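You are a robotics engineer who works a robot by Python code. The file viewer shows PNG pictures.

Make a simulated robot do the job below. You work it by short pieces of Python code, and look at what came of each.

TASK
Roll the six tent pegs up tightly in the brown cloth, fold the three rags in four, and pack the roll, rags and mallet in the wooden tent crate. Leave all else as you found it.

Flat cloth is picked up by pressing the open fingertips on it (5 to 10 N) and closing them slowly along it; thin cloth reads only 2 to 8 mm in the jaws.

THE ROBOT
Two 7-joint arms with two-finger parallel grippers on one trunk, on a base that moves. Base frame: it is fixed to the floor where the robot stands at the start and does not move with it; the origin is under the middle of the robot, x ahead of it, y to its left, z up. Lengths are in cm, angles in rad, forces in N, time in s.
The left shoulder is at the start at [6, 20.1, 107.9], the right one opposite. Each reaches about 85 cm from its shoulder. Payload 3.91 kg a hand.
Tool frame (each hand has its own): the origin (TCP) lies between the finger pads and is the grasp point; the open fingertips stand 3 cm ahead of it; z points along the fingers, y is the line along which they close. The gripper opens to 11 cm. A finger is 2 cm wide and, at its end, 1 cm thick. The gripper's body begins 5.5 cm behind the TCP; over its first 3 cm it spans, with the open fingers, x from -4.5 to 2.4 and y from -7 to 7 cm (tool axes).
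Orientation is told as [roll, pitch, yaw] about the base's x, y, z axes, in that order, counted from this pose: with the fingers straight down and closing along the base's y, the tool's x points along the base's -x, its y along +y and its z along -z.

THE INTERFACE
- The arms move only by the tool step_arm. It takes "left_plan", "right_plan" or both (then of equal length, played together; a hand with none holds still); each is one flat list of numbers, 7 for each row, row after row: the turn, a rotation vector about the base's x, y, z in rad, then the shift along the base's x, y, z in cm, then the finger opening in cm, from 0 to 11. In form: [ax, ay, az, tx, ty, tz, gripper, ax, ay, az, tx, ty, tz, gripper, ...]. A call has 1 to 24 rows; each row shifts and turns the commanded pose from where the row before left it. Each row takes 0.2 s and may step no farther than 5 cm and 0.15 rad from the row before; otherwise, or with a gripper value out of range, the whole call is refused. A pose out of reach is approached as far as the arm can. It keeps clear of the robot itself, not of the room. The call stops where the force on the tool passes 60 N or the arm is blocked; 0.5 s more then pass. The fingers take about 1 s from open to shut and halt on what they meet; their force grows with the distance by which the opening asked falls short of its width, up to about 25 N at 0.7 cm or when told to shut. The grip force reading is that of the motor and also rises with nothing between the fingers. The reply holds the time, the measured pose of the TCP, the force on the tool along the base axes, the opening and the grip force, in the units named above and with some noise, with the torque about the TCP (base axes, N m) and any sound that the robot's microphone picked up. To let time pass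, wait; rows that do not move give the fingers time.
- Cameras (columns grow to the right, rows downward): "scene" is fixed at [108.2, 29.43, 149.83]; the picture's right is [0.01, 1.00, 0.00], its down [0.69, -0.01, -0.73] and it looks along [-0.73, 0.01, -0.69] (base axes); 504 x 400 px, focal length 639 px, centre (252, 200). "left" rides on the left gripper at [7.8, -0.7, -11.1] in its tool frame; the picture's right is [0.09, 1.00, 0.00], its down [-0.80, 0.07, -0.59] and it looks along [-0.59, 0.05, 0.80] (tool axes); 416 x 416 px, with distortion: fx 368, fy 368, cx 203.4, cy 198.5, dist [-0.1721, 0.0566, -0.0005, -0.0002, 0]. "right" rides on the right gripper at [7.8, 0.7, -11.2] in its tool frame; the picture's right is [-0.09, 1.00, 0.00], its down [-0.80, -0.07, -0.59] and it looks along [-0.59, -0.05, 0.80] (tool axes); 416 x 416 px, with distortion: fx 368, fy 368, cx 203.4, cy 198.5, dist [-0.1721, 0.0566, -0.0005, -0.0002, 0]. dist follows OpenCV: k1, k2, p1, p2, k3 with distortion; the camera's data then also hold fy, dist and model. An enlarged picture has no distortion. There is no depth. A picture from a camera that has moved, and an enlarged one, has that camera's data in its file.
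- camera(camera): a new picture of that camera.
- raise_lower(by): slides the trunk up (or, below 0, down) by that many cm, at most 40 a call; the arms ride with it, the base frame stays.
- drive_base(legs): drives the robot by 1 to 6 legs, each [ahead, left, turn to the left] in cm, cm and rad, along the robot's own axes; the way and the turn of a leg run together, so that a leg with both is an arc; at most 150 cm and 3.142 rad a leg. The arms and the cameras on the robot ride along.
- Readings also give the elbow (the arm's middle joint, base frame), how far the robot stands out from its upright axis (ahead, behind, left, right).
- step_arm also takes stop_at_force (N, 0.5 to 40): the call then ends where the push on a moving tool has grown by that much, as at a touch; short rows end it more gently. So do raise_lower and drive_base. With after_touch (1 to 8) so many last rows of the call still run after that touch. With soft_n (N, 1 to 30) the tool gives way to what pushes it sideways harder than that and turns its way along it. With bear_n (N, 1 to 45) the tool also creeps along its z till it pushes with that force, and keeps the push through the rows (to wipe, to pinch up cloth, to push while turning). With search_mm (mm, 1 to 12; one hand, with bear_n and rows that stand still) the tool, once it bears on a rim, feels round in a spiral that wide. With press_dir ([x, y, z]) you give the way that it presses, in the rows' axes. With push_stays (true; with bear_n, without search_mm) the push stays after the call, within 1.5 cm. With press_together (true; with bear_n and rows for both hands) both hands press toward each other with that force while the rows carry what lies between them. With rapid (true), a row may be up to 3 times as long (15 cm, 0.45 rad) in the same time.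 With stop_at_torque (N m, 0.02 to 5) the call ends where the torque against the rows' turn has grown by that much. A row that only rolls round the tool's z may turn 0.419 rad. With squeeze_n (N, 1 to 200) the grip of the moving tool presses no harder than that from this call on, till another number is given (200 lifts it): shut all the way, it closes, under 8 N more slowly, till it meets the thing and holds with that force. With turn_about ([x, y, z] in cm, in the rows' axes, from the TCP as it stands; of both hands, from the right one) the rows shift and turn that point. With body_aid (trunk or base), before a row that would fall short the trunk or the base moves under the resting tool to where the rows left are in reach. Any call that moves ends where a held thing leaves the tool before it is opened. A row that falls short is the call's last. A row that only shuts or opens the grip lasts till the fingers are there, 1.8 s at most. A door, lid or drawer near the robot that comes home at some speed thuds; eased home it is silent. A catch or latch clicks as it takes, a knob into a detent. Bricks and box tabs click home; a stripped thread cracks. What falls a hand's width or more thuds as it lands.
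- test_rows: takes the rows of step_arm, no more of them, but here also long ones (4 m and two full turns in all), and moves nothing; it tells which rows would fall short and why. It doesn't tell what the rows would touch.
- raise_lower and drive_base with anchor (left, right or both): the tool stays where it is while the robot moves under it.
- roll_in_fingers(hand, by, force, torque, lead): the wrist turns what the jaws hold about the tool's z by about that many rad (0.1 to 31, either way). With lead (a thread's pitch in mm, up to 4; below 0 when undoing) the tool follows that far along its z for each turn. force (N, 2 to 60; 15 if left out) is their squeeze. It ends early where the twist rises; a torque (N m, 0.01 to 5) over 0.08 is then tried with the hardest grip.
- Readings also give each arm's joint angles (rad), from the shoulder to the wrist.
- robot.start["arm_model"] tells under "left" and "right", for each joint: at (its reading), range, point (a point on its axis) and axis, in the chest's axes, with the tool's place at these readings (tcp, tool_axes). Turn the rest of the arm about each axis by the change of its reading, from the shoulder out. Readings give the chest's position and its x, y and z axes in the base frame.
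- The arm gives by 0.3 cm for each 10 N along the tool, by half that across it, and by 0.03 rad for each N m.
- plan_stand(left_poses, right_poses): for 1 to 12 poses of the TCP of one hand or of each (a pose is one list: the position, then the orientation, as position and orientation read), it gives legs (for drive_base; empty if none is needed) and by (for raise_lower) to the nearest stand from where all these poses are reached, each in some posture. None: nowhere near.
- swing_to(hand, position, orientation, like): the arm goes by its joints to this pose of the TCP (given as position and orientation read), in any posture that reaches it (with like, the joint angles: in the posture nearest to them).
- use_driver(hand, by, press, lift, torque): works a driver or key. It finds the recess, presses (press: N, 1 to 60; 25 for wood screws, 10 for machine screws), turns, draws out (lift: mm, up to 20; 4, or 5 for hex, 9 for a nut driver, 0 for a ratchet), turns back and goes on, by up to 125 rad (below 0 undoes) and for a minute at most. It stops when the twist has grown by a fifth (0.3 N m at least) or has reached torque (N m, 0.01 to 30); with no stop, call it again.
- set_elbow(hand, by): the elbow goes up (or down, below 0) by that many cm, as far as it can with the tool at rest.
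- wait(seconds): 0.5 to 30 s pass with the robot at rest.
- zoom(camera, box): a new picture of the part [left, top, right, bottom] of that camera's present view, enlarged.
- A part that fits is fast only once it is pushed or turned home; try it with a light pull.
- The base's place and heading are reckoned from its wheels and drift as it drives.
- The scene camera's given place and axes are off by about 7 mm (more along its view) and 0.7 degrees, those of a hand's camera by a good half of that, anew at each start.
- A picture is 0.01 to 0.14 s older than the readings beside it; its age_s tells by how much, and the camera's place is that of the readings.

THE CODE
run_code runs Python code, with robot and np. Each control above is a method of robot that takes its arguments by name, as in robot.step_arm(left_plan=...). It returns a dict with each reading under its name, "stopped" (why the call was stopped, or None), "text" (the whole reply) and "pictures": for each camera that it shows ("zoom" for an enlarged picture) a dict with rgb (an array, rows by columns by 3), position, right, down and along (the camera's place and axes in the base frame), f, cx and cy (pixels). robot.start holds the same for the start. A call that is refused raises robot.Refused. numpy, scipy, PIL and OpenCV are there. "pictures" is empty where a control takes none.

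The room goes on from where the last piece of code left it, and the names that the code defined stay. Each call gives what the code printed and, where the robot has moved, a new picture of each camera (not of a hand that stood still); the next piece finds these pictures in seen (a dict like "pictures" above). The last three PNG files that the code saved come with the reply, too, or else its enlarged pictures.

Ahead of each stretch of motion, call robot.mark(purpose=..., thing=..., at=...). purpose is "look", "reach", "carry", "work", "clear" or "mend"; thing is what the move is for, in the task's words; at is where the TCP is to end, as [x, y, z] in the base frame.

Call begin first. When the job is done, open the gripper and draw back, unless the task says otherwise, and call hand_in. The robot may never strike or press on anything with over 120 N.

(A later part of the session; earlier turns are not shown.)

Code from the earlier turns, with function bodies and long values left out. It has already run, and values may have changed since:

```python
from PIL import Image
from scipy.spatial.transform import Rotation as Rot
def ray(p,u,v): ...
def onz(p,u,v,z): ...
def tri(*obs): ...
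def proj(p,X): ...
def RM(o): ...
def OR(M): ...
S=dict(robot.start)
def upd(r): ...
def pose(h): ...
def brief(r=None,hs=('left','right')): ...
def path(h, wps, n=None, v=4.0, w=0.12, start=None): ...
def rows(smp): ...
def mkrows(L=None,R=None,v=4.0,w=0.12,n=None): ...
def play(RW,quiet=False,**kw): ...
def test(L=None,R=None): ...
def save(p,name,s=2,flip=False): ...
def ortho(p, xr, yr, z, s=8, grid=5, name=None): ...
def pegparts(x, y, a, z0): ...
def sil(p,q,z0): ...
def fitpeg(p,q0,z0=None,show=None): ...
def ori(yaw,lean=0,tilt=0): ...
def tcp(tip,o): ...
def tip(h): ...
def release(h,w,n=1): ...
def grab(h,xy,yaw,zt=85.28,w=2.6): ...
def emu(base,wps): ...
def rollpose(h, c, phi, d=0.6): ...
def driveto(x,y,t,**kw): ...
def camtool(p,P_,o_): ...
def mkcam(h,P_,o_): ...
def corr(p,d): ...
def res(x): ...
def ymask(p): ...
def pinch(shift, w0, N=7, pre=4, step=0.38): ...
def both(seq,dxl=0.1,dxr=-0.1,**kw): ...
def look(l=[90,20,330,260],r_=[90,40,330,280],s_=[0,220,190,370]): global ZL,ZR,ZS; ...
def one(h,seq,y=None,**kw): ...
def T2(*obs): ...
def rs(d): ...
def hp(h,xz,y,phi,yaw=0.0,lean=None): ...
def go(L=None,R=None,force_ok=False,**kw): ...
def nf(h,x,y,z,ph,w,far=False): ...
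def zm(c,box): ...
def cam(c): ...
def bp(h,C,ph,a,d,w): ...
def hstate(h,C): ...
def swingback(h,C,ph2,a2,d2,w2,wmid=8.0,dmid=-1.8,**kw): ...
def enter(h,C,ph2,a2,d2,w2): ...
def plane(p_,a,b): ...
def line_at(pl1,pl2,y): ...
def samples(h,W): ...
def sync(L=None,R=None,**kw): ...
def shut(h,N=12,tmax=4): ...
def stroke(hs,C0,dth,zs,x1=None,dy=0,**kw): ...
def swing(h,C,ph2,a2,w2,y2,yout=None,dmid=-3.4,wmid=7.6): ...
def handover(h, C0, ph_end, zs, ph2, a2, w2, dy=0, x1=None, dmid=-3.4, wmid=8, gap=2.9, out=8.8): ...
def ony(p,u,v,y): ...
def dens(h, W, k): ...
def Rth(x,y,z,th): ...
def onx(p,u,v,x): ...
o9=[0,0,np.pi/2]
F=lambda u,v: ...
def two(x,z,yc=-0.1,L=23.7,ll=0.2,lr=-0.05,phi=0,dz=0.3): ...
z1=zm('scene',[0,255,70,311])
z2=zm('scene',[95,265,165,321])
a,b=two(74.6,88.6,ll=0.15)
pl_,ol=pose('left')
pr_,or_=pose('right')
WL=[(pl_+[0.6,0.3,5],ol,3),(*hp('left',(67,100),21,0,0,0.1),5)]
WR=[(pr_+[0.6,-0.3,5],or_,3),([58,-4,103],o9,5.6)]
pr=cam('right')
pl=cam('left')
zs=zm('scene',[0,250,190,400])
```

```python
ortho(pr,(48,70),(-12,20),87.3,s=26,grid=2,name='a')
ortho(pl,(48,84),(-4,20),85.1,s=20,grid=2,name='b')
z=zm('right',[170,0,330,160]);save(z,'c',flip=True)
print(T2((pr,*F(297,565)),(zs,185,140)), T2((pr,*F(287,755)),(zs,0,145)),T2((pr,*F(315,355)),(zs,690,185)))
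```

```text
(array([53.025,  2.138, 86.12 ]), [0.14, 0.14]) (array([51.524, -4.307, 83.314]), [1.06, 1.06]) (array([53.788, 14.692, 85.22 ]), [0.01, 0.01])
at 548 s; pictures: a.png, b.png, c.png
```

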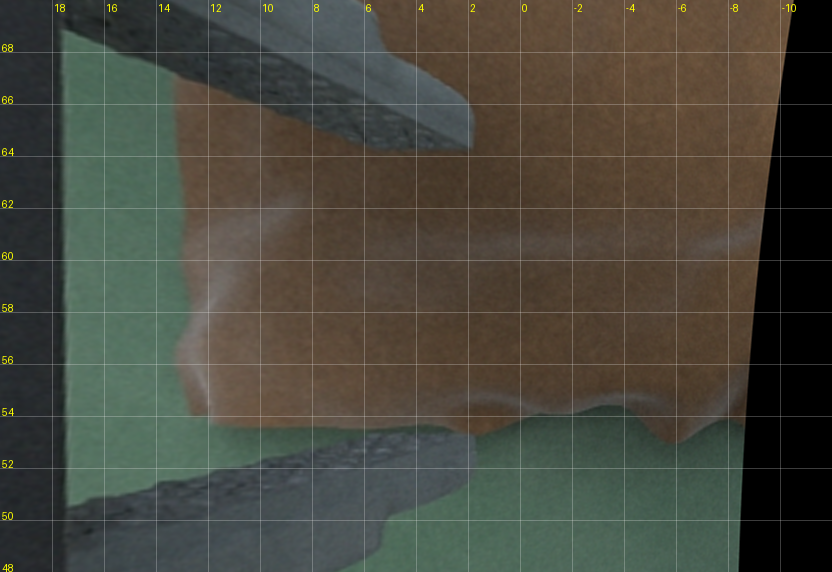

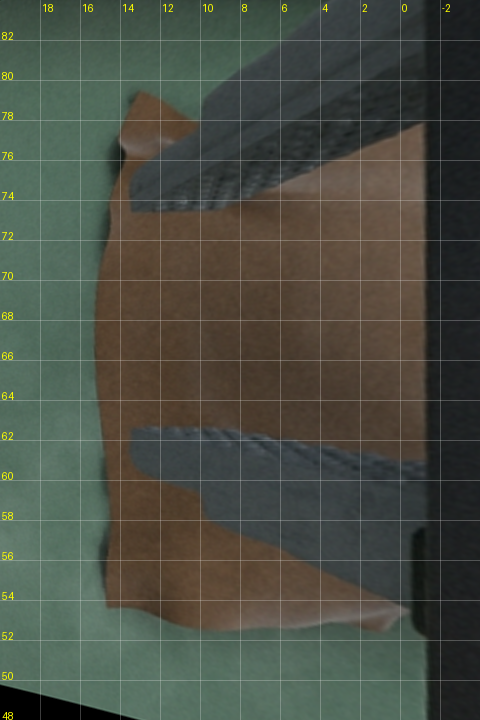

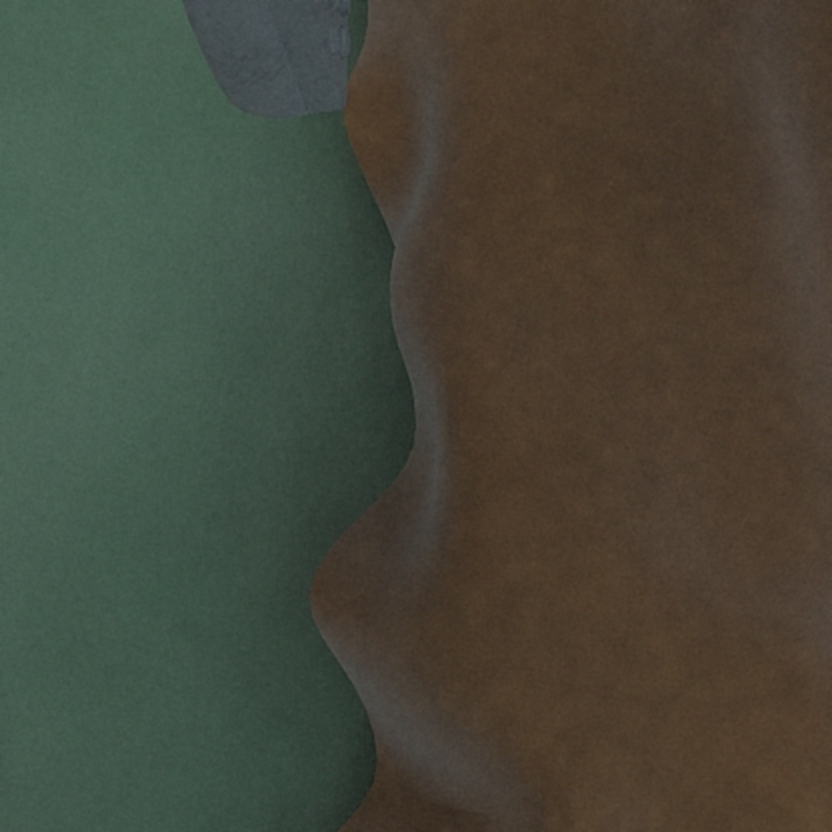

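```python
def frame(h,psi,phi):
    B=Rot.from_euler('z',psi).as_matrix()@Rot.from_euler('y',phi).as_matrix()
    return B,B@RM([0,0,np.pi/2 if h=='right' else -np.pi/2])
def rp(h,C,psi,phi,a,d,s,w):
    B,M=frame(h,psi,phi)
    t=np.array(C,float)+a*B[:,0]+s*B[:,1]-d*B[:,2]
    return (t-3*M[:,2],OR(M),w)
def trows(L=None,R=None):
    RW={h:rows(samples(h,W)) for h,W in(('left',L),('right',R)) if W is not None}
    t=robot.test_rows(**{x+'_plan':[float(v) for row in rw for v in row] for x,rw in RW.items()})['text'];return t
H=np.pi/2;CA=np.array([59,13,109.0]);C0=np.array([56.85,1.45,86.3])
def rpath(f):
    return C0+(CA-C0)*np.array([f,f**1.5,np.sin(f*H)]),H*f,-H*f
WR=[rp('right',C0,0,0,0,.9,-.55,4)]+[rp('right',*rpath(f),0,.9,-.55,4) for f in np.linspace(0,1,7)[1:]]
WL=[rp('left',CA+[3*(1-f),10,-6*(1-f)],H*f,H*f,0,0,2.2,6) for f in np.linspace(0.1,1,7)]
WL+=[rp('left',CA,H,H,0,1.3,2.2,6)];WR+=[WR[-1]]
WL+=[WL[-1]];WR+=[rp('right',CA,H,-H,0,-14,-.55,6)]
def lturn(f):
    # pitch leads at the start and lags at the end
    g=np.clip((f-0.12)/0.76,0,1);g=g*g*(3-2*g)
    return H-np.pi*g,H*np.sign(.5-f)*abs(1-2*f)**1.5
for f in np.linspace(0,1,11)[1:]:
    WL.append(rp('left',CA,*lturn(f),0,1.3,2.2,4));WR.append(WR[-1])
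WL+=[WL[-1]];WR+=[rp('right',CA,H,-H,0,1.3,.55,6)]
print(len(WL));print(trows(WL[:9],WR[:9]));print(trows(WL,None));print(trows(WL,WR))
```

```text
20
every row is in reach
every row is in reach
every row is in reach
at 548 s; pictures: scene
```

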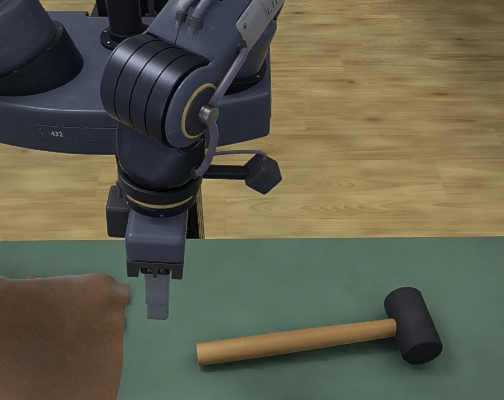

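```python
robot.mark(purpose='work',thing='brown cloth round the tent pegs',at=[56.85,0.9,88.4])
r=go(R=[([56.85,0.9,94],o9,8.2),([56.85,0.9,91.2],o9,8.2)],v=3,quiet=True)
W=[([56.85,0.9,z],o9,w) for z,w in[(90.4,8.2),(89.6,7.7),(89.0,6.8),(88.62,5.6),(88.45,4.6)]]
r=play({'right':dens('right',W,2)},stop_at_force=8)
pr=cam('right');save(pr,'a',flip=True);save(cam('left'),'c',flip=True)
zs=zm('scene',[0,250,190,400]);save(zs,'b',s=2)
```

```text
right p [56.84, 0.89, 88.5] o [-0.005, -0.002, 1.566] F [-0.1, 0.2, 1.2] w 4.47 gf 0.0
  > right joints allow a turn about the tool's z of: [3.316, -2.618]
  > stops so far: 1, the hardest at 65 N
at 553 s; pictures: scene, right, a.png, c.png, b.png
```

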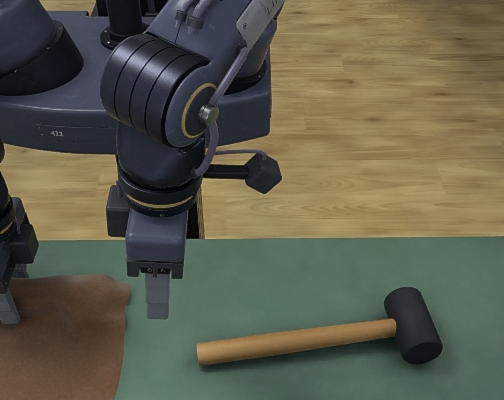

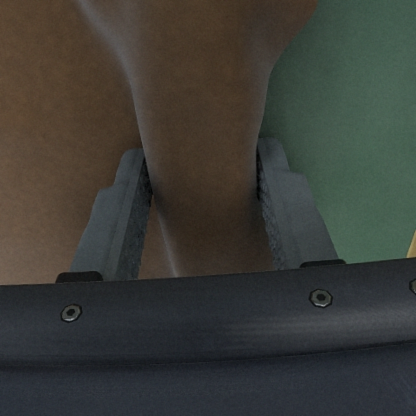

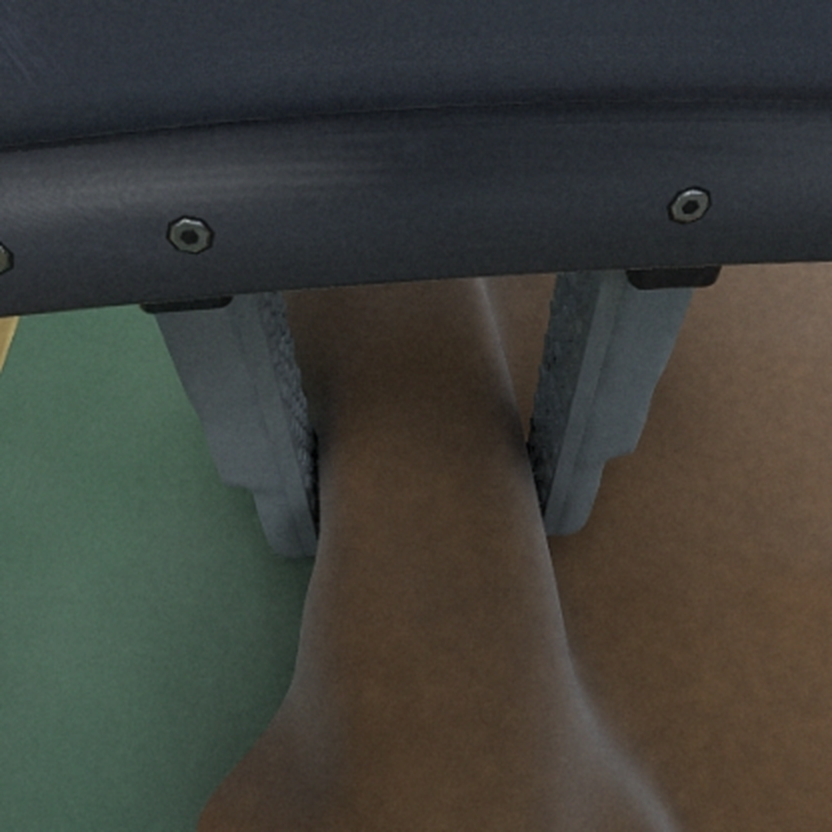

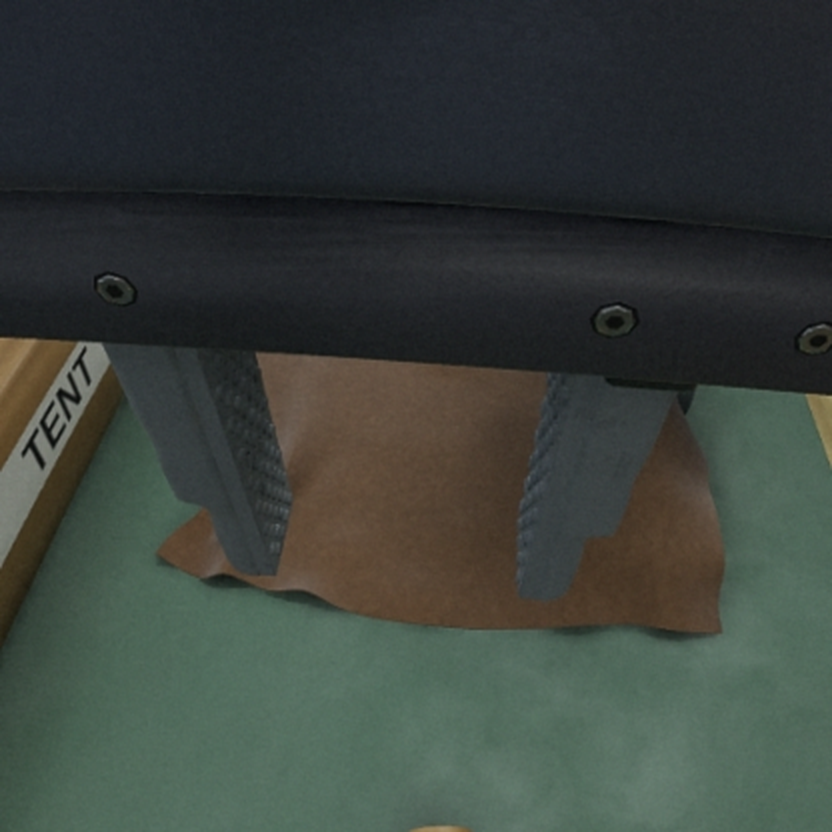

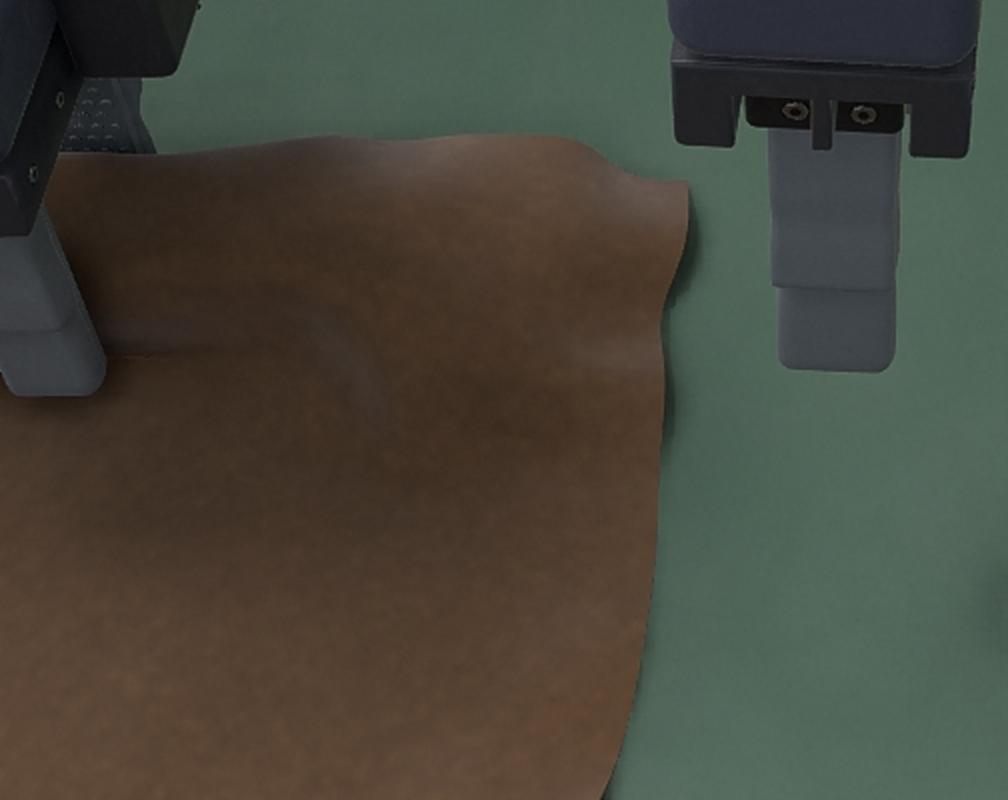

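```python
r=play({'right':[[0,0,0,0,0,-0.13,4.45],[0,0,0,0,0,0,4.1],[0,0,0,0,0,0,3.7],[0]*7]},squeeze_n=22)
r=upd(robot.wait(seconds=0.5));brief(r,('right',));print(S['right_moment'])
pr=cam('right');save(pr,'a',flip=True)
```

```text
right p [56.96, 0.96, 88.73] o [-0.01, -0.002, 1.567] F [2.6, -0.1, 9.3] w 3.68 gf 16.9
  > right joints allow a turn about the tool's z of: [3.316, -2.618]
  > stops so far: 1, the hardest at 65 N
right p [56.98, 0.92, 88.74] o [-0.01, -0.004, 1.569] F [1.0, 0.2, 10.2] w 3.68 gf 22.3
  > stops so far: 1, the hardest at 65 N
[-0.03, -0.18, 0.05]
at 555 s; pictures: scene, right, a.png
```

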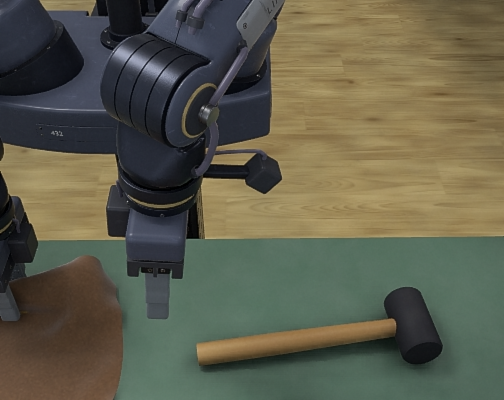

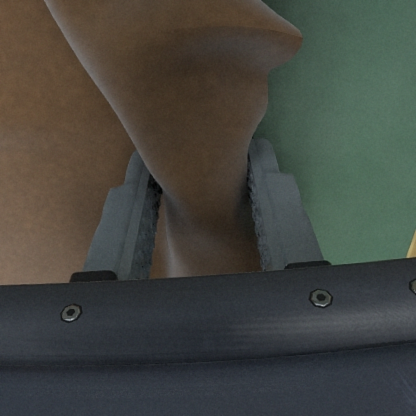

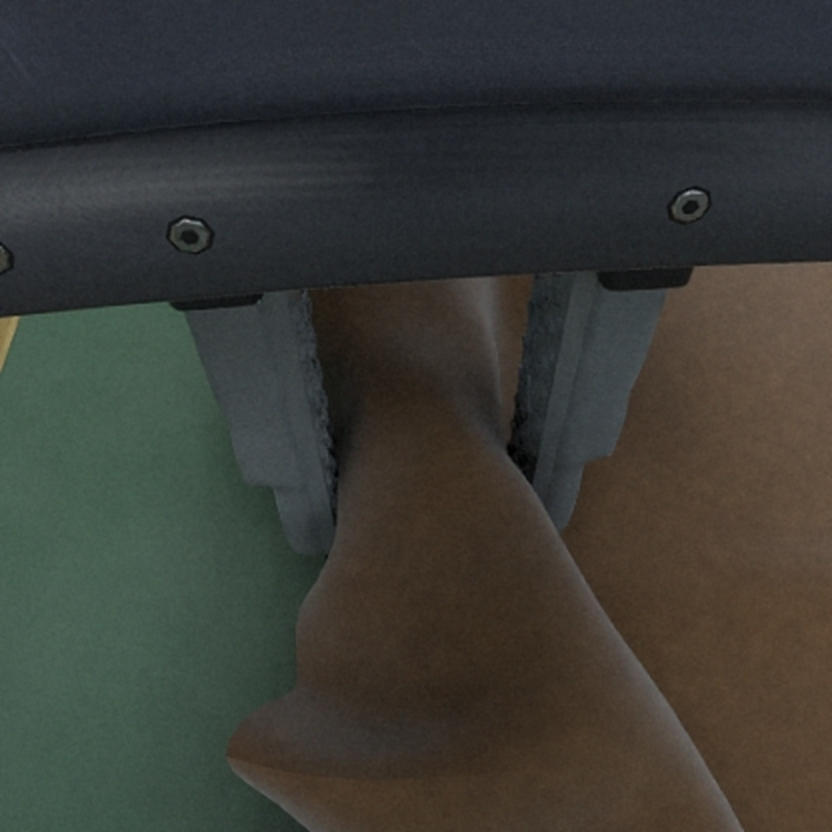

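```python
save(cam('left'),'c',flip=True)
zs=zm('scene',[0,235,190,385]);save(zs,'b',s=2)
ortho(pr,(48,70),(-12,20),87.3,s=26,grid=2,name='a')
```

```text
at 555 s; pictures: c.png, b.png, a.png
```

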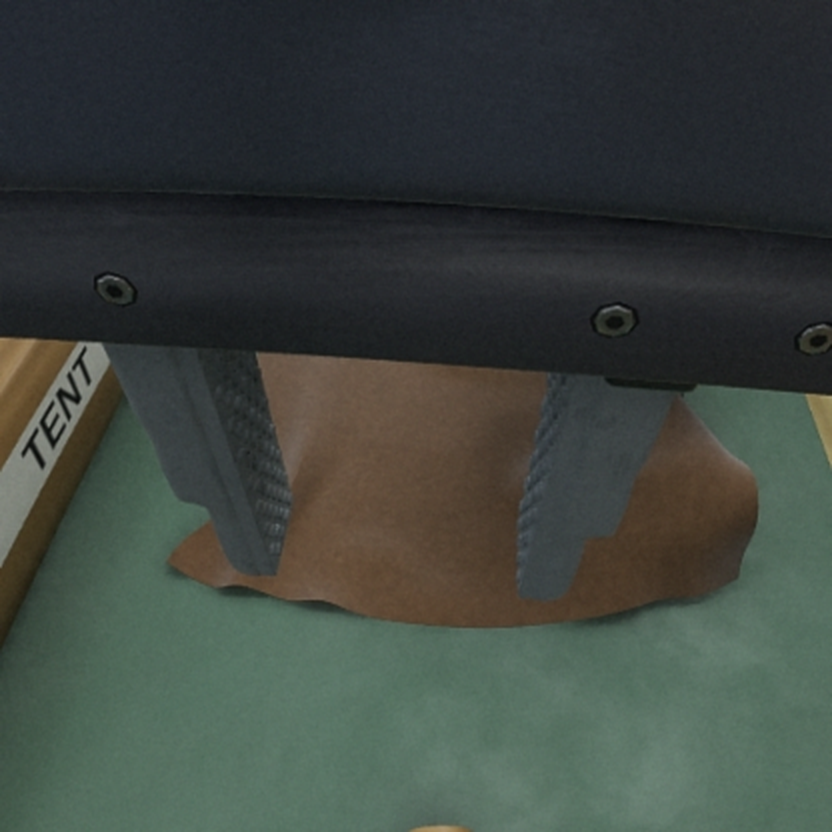

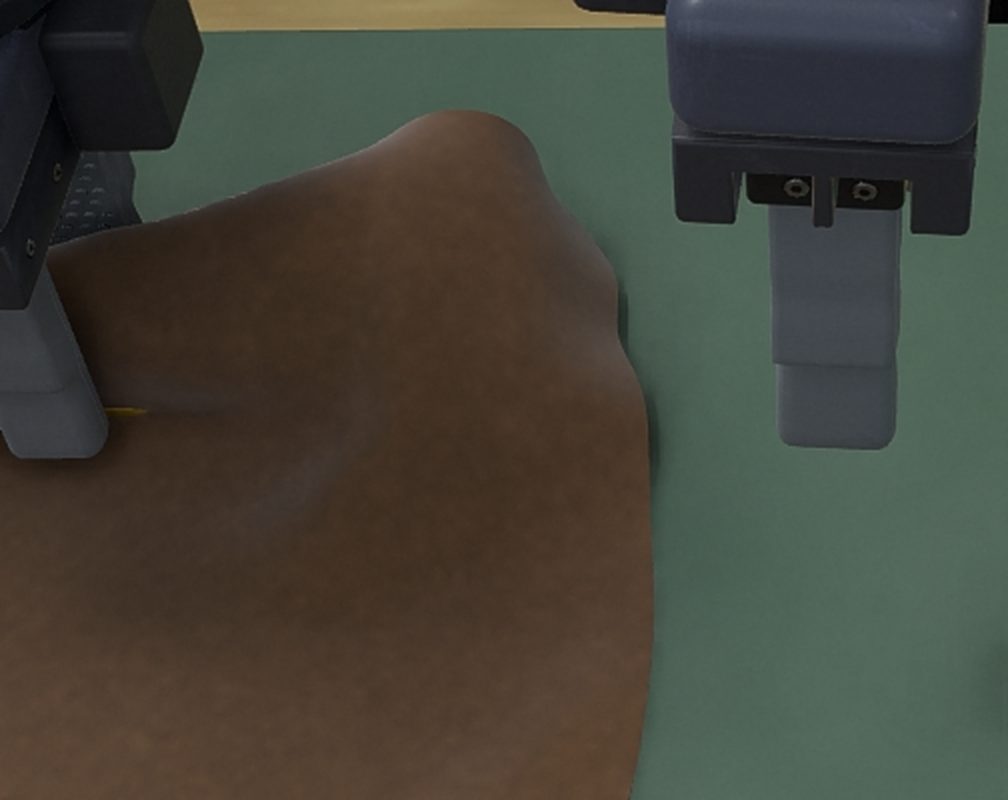

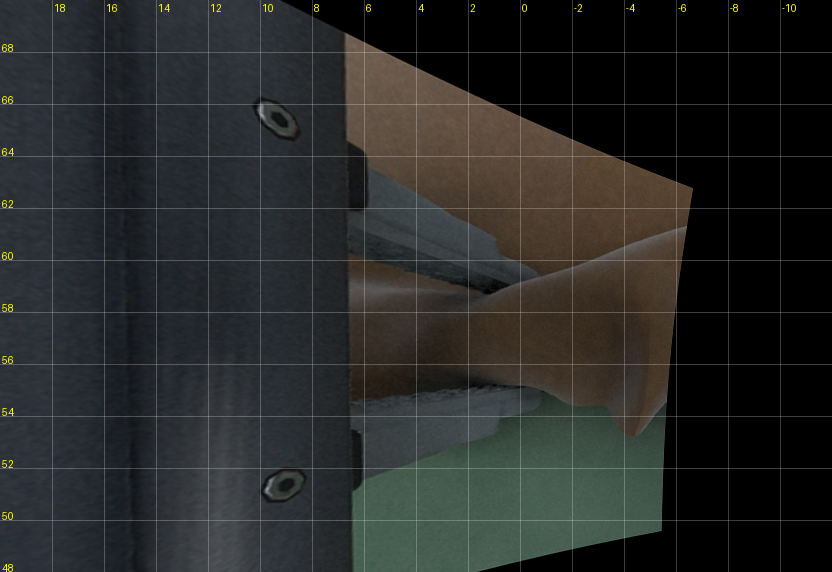

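```python
P=hp('left',(56.3,92),24,0,0,0.95)
robot.mark(purpose='look',thing='tent pegs under the cloth',at=[float(x) for x in P[0]])
r=go(L=[(*P,7)],v=3)
pl=cam('left');save(pl,'a',flip=True)
z=zm('left',[130,40,290,200]);save(z,'b',flip=True)
```

```text
left p [56.37, 26.43, 93.73] o [0.005, -0.944, -1.576] F [-0.2, -0.2, -2.6] w 7.02 gf 0.0
  > left joints allow a turn about the tool's z of: [1.92, -5.76]
  > stops so far: 1, the hardest at 65 N
at 558 s; pictures: scene, left, a.png, b.png
```

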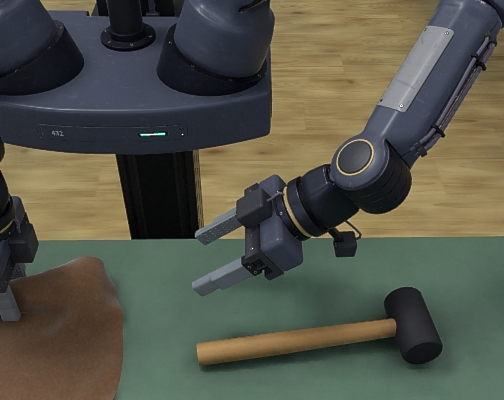

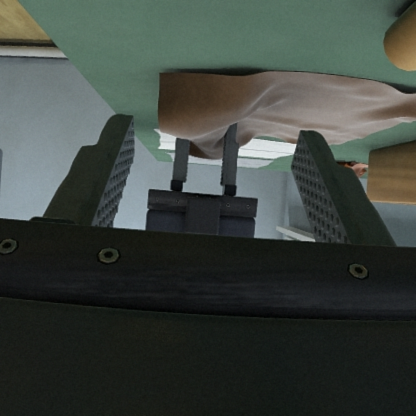

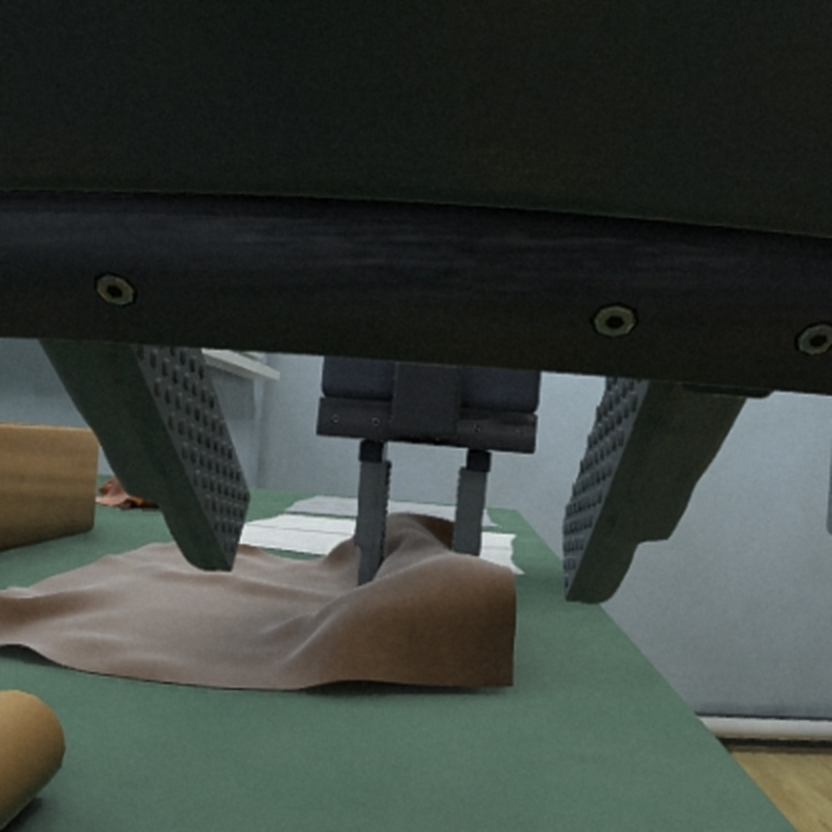

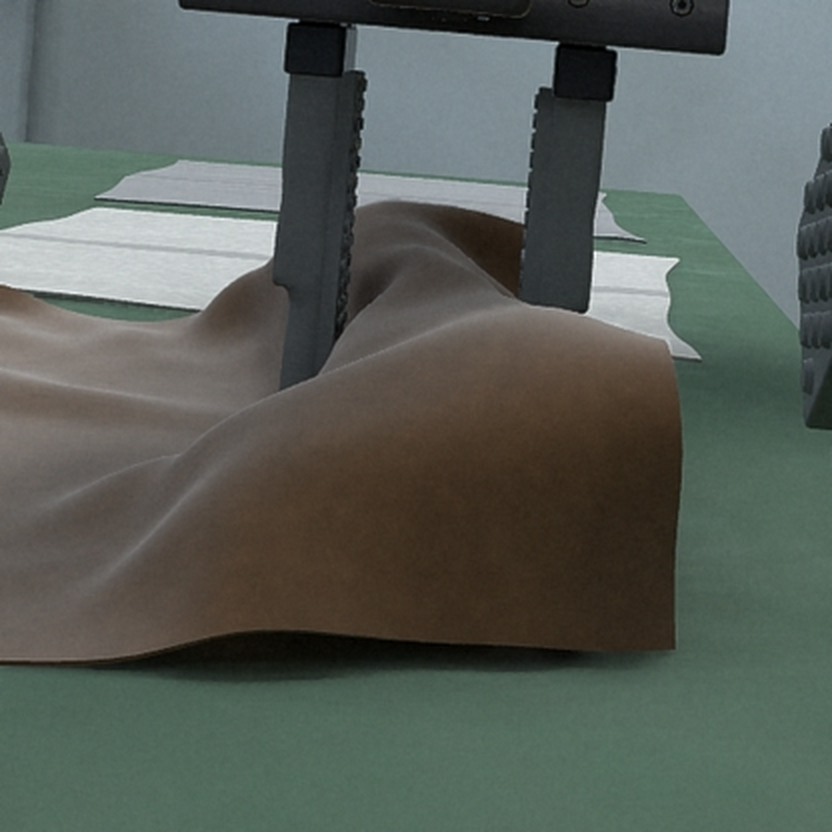

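```python
def zf(u,v): return ((832-u)/2,(832-v)/2)
for y in (-9,-7,-5,-3): print('far hump',y,ony(z,*zf(400,203),y).round(1),ony(z,*zf(520,222),y).round(1))
for y in (-2,0,1,3): print('waist',y,ony(z,*zf(420,247),y).round(1))
for y in (8,9,10,11,12): print('near hump',y,ony(z,*zf(520,305),y).round(1),ony(z,*zf(668,345),y).round(1), ony(zs,460/2,110/2,y).round(1))
print('corner',onz(z,*zf(675,650),85.1).round(1),T2((z,*F(675,650)),(zs,618,330)))
print('tips',ony(z,*zf(290,285),0.9), ony(z,*zf(330,372),1.9))
zr=zm('right',[40,0,330,290]);save(zr,'a',flip=True)
```

```text
far hump -9 [58.4 -9.  89.5] [55.2 -9.  89.3]
far hump -7 [58.3 -7.  89.7] [55.2 -7.  89.5]
far hump -5 [58.2 -5.  89.9] [55.2 -5.  89.7]
far hump -3 [58.  -3.  90.1] [55.2 -3.  89.9]
waist -2 [57.4 -2.  89.2]
waist 0 [57.3  0.  89.5]
waist 1 [57.3  1.  89.6]
waist 3 [57.2  3.  89.8]
near hump 8 [55.1  8.  89.6] [52.5  8.  89.1] [48.3  8.  84.9]
near hump 9 [55.1  9.  89.7] [52.6  9.  89.3] [51.1  9.  87.9]
near hump 10 [55.1 10.  89.9] [52.7 10.  89.4] [53.8 10.  91. ]
near hump 11 [55.1 11.  90. ] [52.8 11.  89.6] [56.6 11.  94. ]
near hump 12 [55.1 12.  90.2] [52.8 12.  89.7] [59.4 12.  97.1]
corner [52.4 11.9 85.1] (array([53.485, 12.581, 84.395]), [1.38, 1.38])
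tips [60.003  0.9   88.56 ] [58.912  1.9   86.971]
at 558 s; pictures: a.png
```

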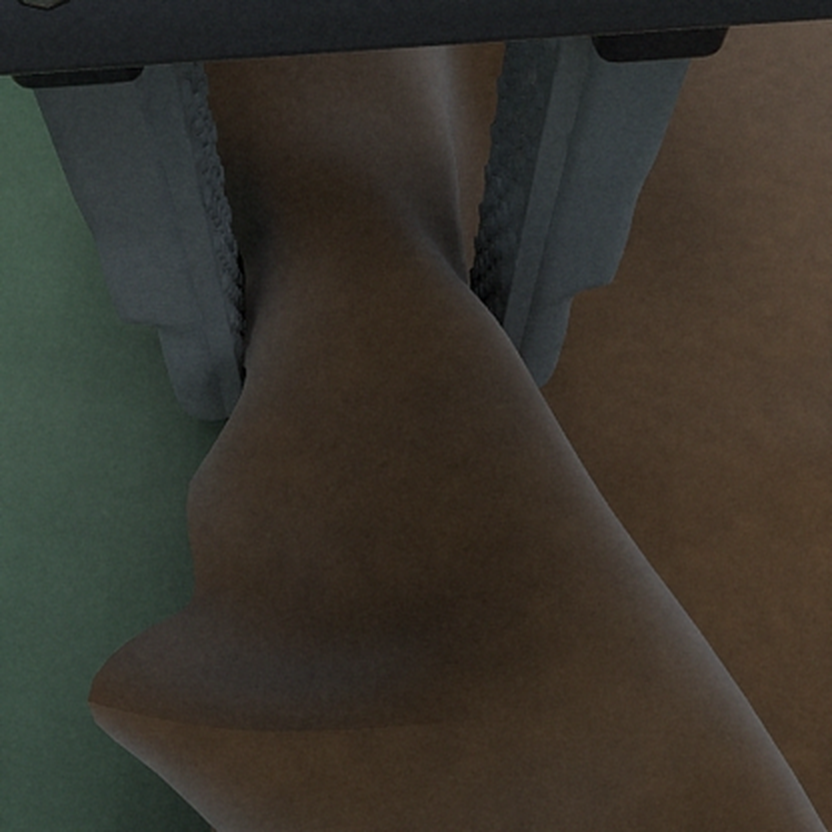

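```python
robot.mark(purpose='mend',thing='tent pegs under the cloth',at=[56.85,0.9,88.4])
r=play({'right':[[0,0,0,0,0,0,4.25]]*4})
print(S['right_moment'])
z=zm('left',[130,40,290,200]);save(z,'b',flip=True)
zs=zm('scene',[0,235,190,385]);save(zs,'c',s=2)
pr=cam('right');save(pr,'a',flip=True)
```

```text
right p [57.05, 0.9, 88.71] o [0.0, 0.0, 1.571] F [0.2, 0.1, 0.5] w 4.26 gf 0.1
  > right joints allow a turn about the tool's z of: [3.316, -2.618]
  > stops so far: 1, the hardest at 65 N
[-0.02, 0.0, 0.0]
at 564 s; pictures: scene, right, b.png, c.png, a.png
```

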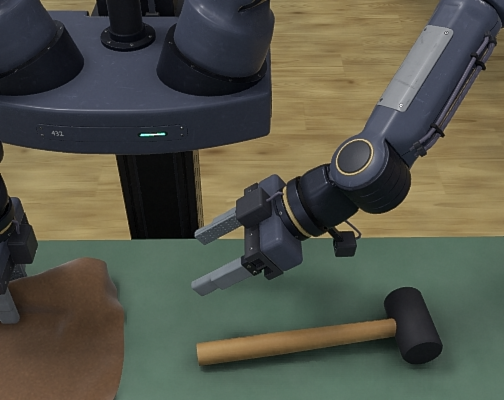

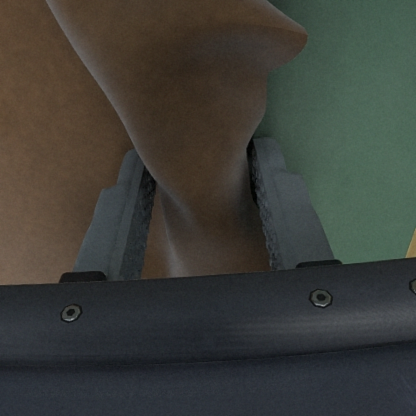

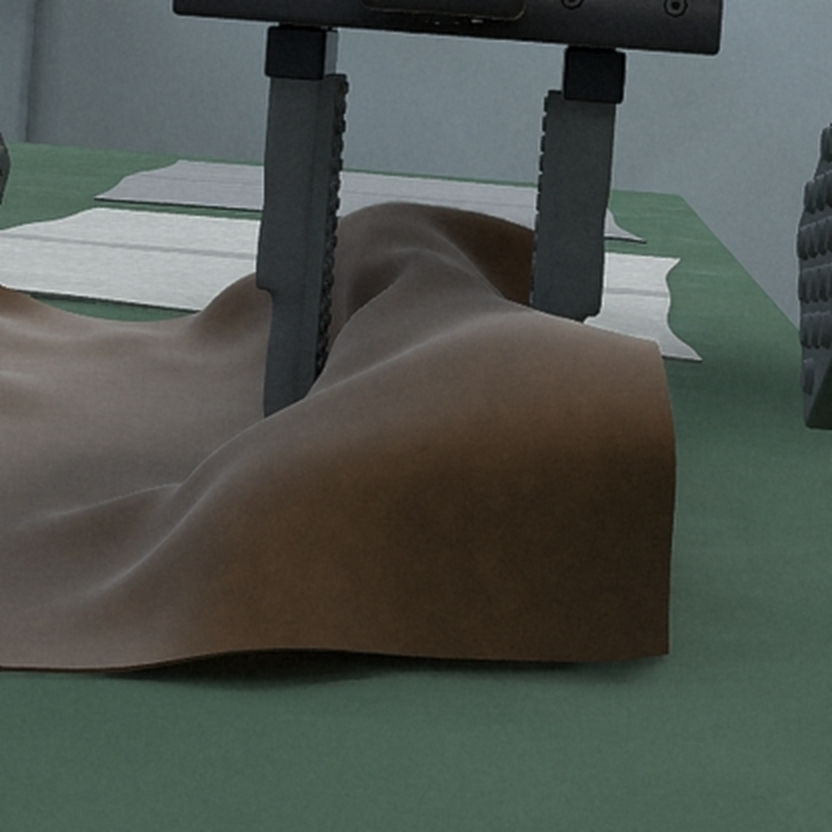

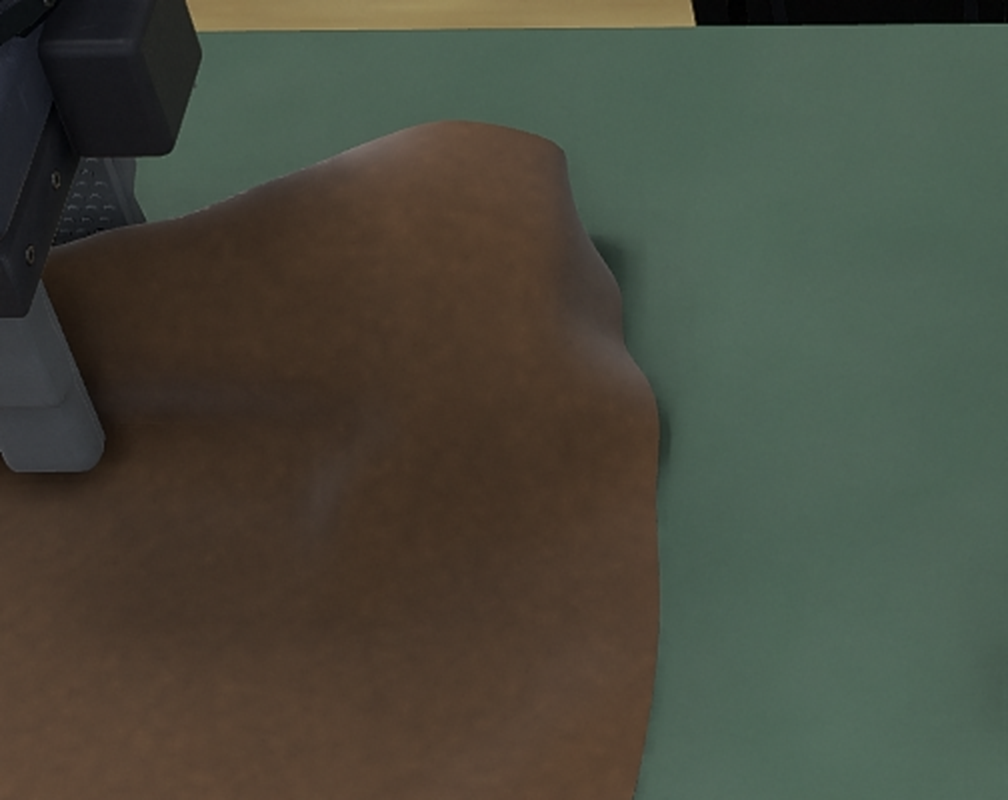

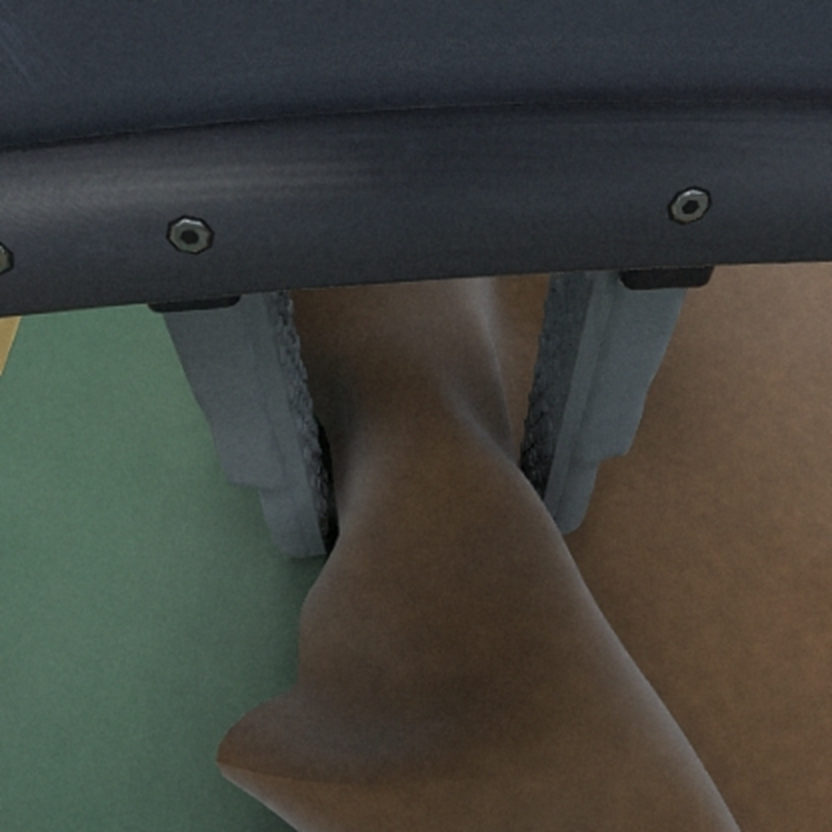

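```python
for yw,xy in [(0.85,(48,15.5)),(0.7,(49,17)),(0.55,(50,19))]:
    P=hp('left',(xy[0],90),xy[1],0,yw,0.95)
    t=trows([(*hp('left',(52,92),21,0,yw/2,0.95),7),(*P,7)]);print(yw,P,t)
    if 'every row' in t: break
robot.mark(purpose='look',thing='tent pegs under the cloth',at=[float(x) for x in P[0]])
if 'every row' in t:
    r=go(L=[(*hp('left',(51.5,91.5),21,0,yw/2,0.95),7),(*P,7)],v=2.5)
    pl=cam('left');save(pl,'a',flip=True)
    z=zm('left',[120,20,300,200]);save(z,'b',flip=True)
```

```text
0.85 (array([46.167, 17.111, 91.745]), array([-0.   , -0.95 , -0.721])) left hand would fall short: row 2 (row 2: the arm would meet the robot's body; short by 1.6 cm and 0.087 rad; the last pose is in reach with the trunk moved by -25.0 cm; with body_aid the robot looks for a place from which the rows are in reach)
0.7 (array([47.428, 18.866, 91.745]), array([-0.   , -0.95 , -0.871])) every row is in reach
left p [47.41, 18.85, 91.79] o [-0.009, -0.951, -0.866] F [1.6, -0.4, -2.7] w 7.02 gf 0.2
  > left joints allow a turn about the tool's z of: [3.491, -0.175]
  > stops so far: 1, the hardest at 65 N
at 566 s; pictures: scene, left, a.png, b.png
```

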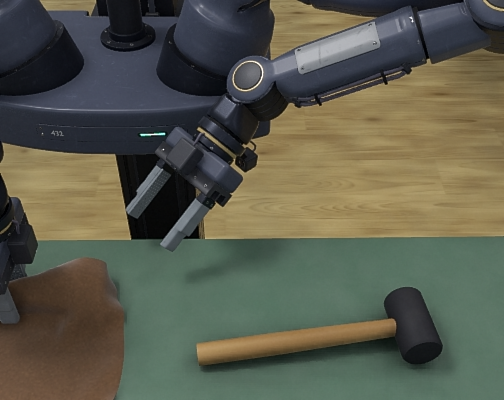

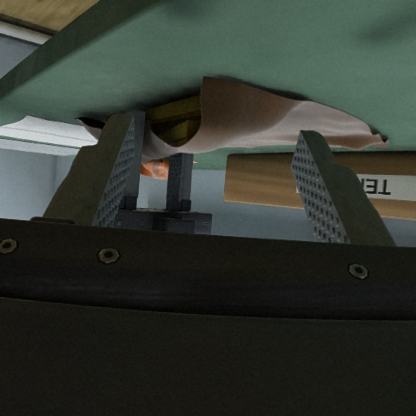

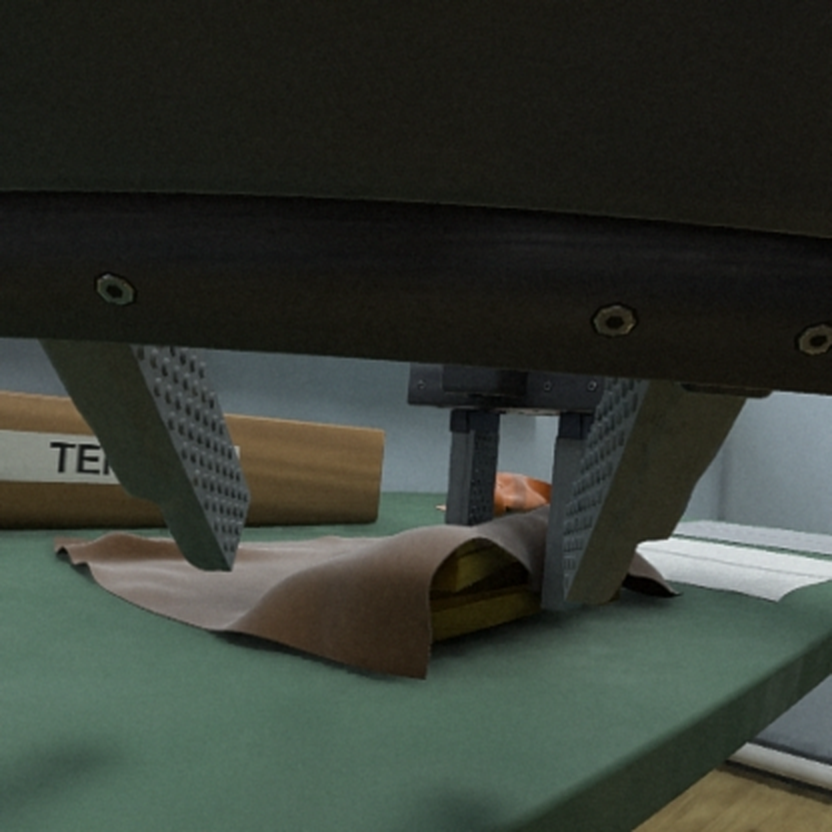

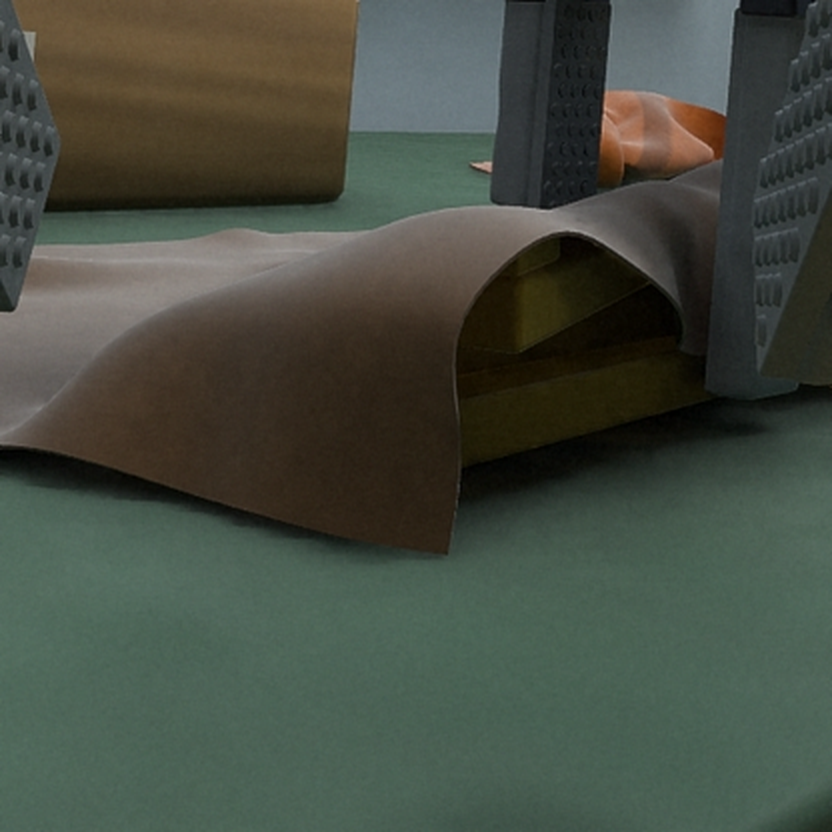

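```python
ims=[zm('left',[135,85,210,160]) for i in range(6)];z2=ims[0]
a=np.mean([i['rgb'].astype(float) for i in ims],0)
a=255*np.clip(a/110,0,1)**0.7
Image.fromarray(a.astype('u1')).resize((832,832),Image.LANCZOS).rotate(180).save('a.png')
```

```text
at 566 s; pictures: a.png
```

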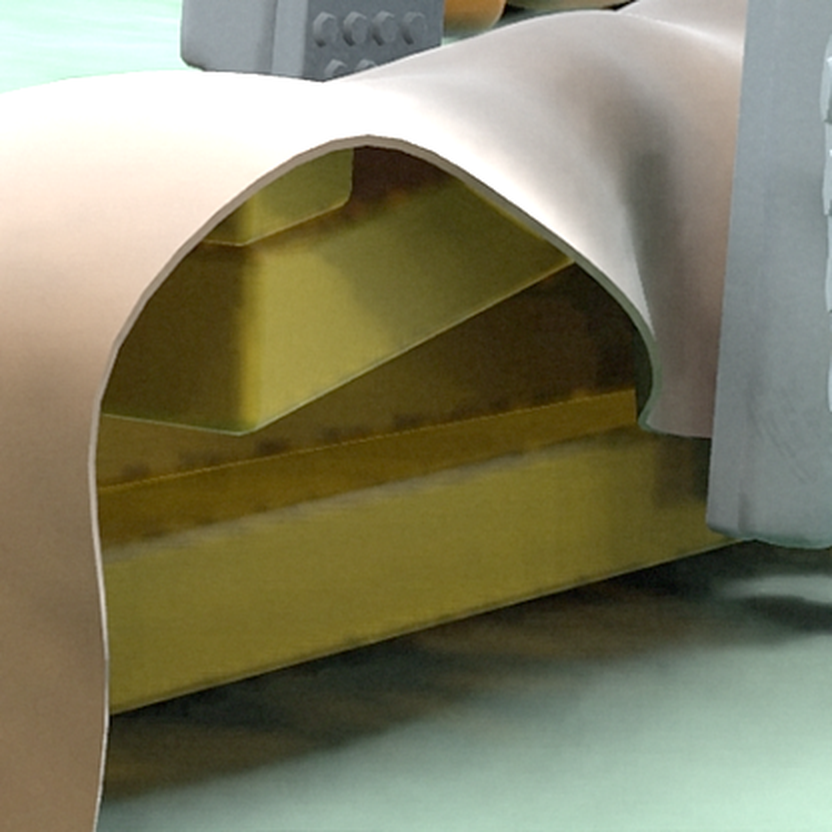

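```python
for x in (54.6,55.1,55.6):
    print(x,'top edge',[onx(z2,*zf(*q),x).round(2) for q in [(105,555),(640,425)]],'bottom',[onx(z2,*zf(*q),x).round(2) for q in [(110,712),(750,540)]])
for x in (56.0,56.3,56.6): print(x,'2nd row base',[onx(z2,*zf(*q),x).round(2) for q in [(100,490),(635,390)]])
for x in (53.5,54,54.5,55): print(x,'head',[onx(z2,*zf(*q),x).round(2) for q in [(245,432),(245,247),(350,200)]], 'hem',onx(z2,*zf(660,432),x).round(2))
for x in (54.5,55,55.5,56): print(x,'edge',onx(z2,*zf(570,263),x).round(2))
print('near finger tip corner',ony(z2,*zf(712,530),1.9))
```

```text
54.6 top edge [array([54.6 ,  9.27, 86.45]), array([54.6 ,  3.23, 86.74])] bottom [array([54.6 ,  9.1 , 85.41]), array([54.6 ,  1.55, 85.69])]
55.1 top edge [array([55.1 ,  8.69, 86.28]), array([55.1 ,  2.47, 86.58])] bottom [array([55.1 ,  8.52, 85.21]), array([55.1 ,  0.75, 85.49])]
55.6 top edge [array([55.6 ,  8.12, 86.1 ]), array([55.6 ,  1.72, 86.42])] bottom [array([55.6 ,  7.94, 85.  ]), array([55.6 , -0.06, 85.3 ])]
56.0 2nd row base [array([56.  ,  7.77, 86.43]), array([56.  ,  1.22, 86.58])]
56.3 2nd row base [array([56.3 ,  7.42, 86.33]), array([56.3 ,  0.77, 86.49])]
56.6 2nd row base [array([56.6 ,  7.08, 86.24]), array([56.6 ,  0.32, 86.39])]
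53.5 head [array([53.5 ,  9.3 , 87.46]), array([53.5 ,  9.44, 88.62]), array([53.5 ,  8.42, 88.87])] hem [53.5   4.63 87.03]
54 head [array([54.  ,  8.68, 87.3 ]), array([54.  ,  8.83, 88.51]), array([54.  ,  7.78, 88.76])] hem [54.    3.86 86.86]
54.5 head [array([54.5 ,  8.07, 87.15]), array([54.5 ,  8.22, 88.39]), array([54.5 ,  7.13, 88.65])] hem [54.5  3.1 86.7]
55 head [array([55.  ,  7.45, 87.  ]), array([55.  ,  7.61, 88.28]), array([55.  ,  6.49, 88.55])] hem [55.    2.34 86.53]
54.5 edge [54.5   4.46 88.06]
55 edge [55.    3.74 87.94]
55.5 edge [55.5   3.01 87.81]
56 edge [56.    2.29 87.69]
near finger tip corner [54.735  1.9   85.774]
at 566 s; pictures: none, as the robot has not moved
```

```python
robot.mark(purpose='mend',thing='tent peg that rode up',at=[56.4,-3.5,90.5])
ph=-0.3
def st(xn,zn,w,y=-3.5):
    # near pad's tip at (xn,zn)
    return (*hp('right',(xn+w/2*np.cos(ph),zn-w/2*np.sin(ph)),y,ph,0,0),w)
p0,o0=pose('right')
r=go(R=[(p0+[0,0,0.5],o0,5.2),(p0+[0,0,4.3],o0,5.6),st(54.2,89.6,5.8,-2.5),st(54.5,87.2,5.3)],v=1.5,squeeze_n=4)
def peek(n='a',box=[135,75,225,165]):
    ims=[zm('left',box) for i in range(4)]
    a=np.mean([i['rgb'].astype(float) for i in ims],0);a=255*np.clip(a/140,0,1)**0.7
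    Image.fromarray(a.astype('u1')).resize((832,832),Image.LANCZOS).rotate(180).save(n+'.png');return ims[0]
z2=peek();save(cam('right'),'b',flip=True)
```

```text
right p [55.9, -3.61, 90.46] o [-0.305, -0.003, 1.566] F [0.1, 0.4, 0.4] w 5.22 gf 0.0
  > right joints allow a turn about the tool's z of: [3.491, -3.142]
  > stops so far: 1, the hardest at 65 N
at 568 s; pictures: scene, right, a.png, b.png
```

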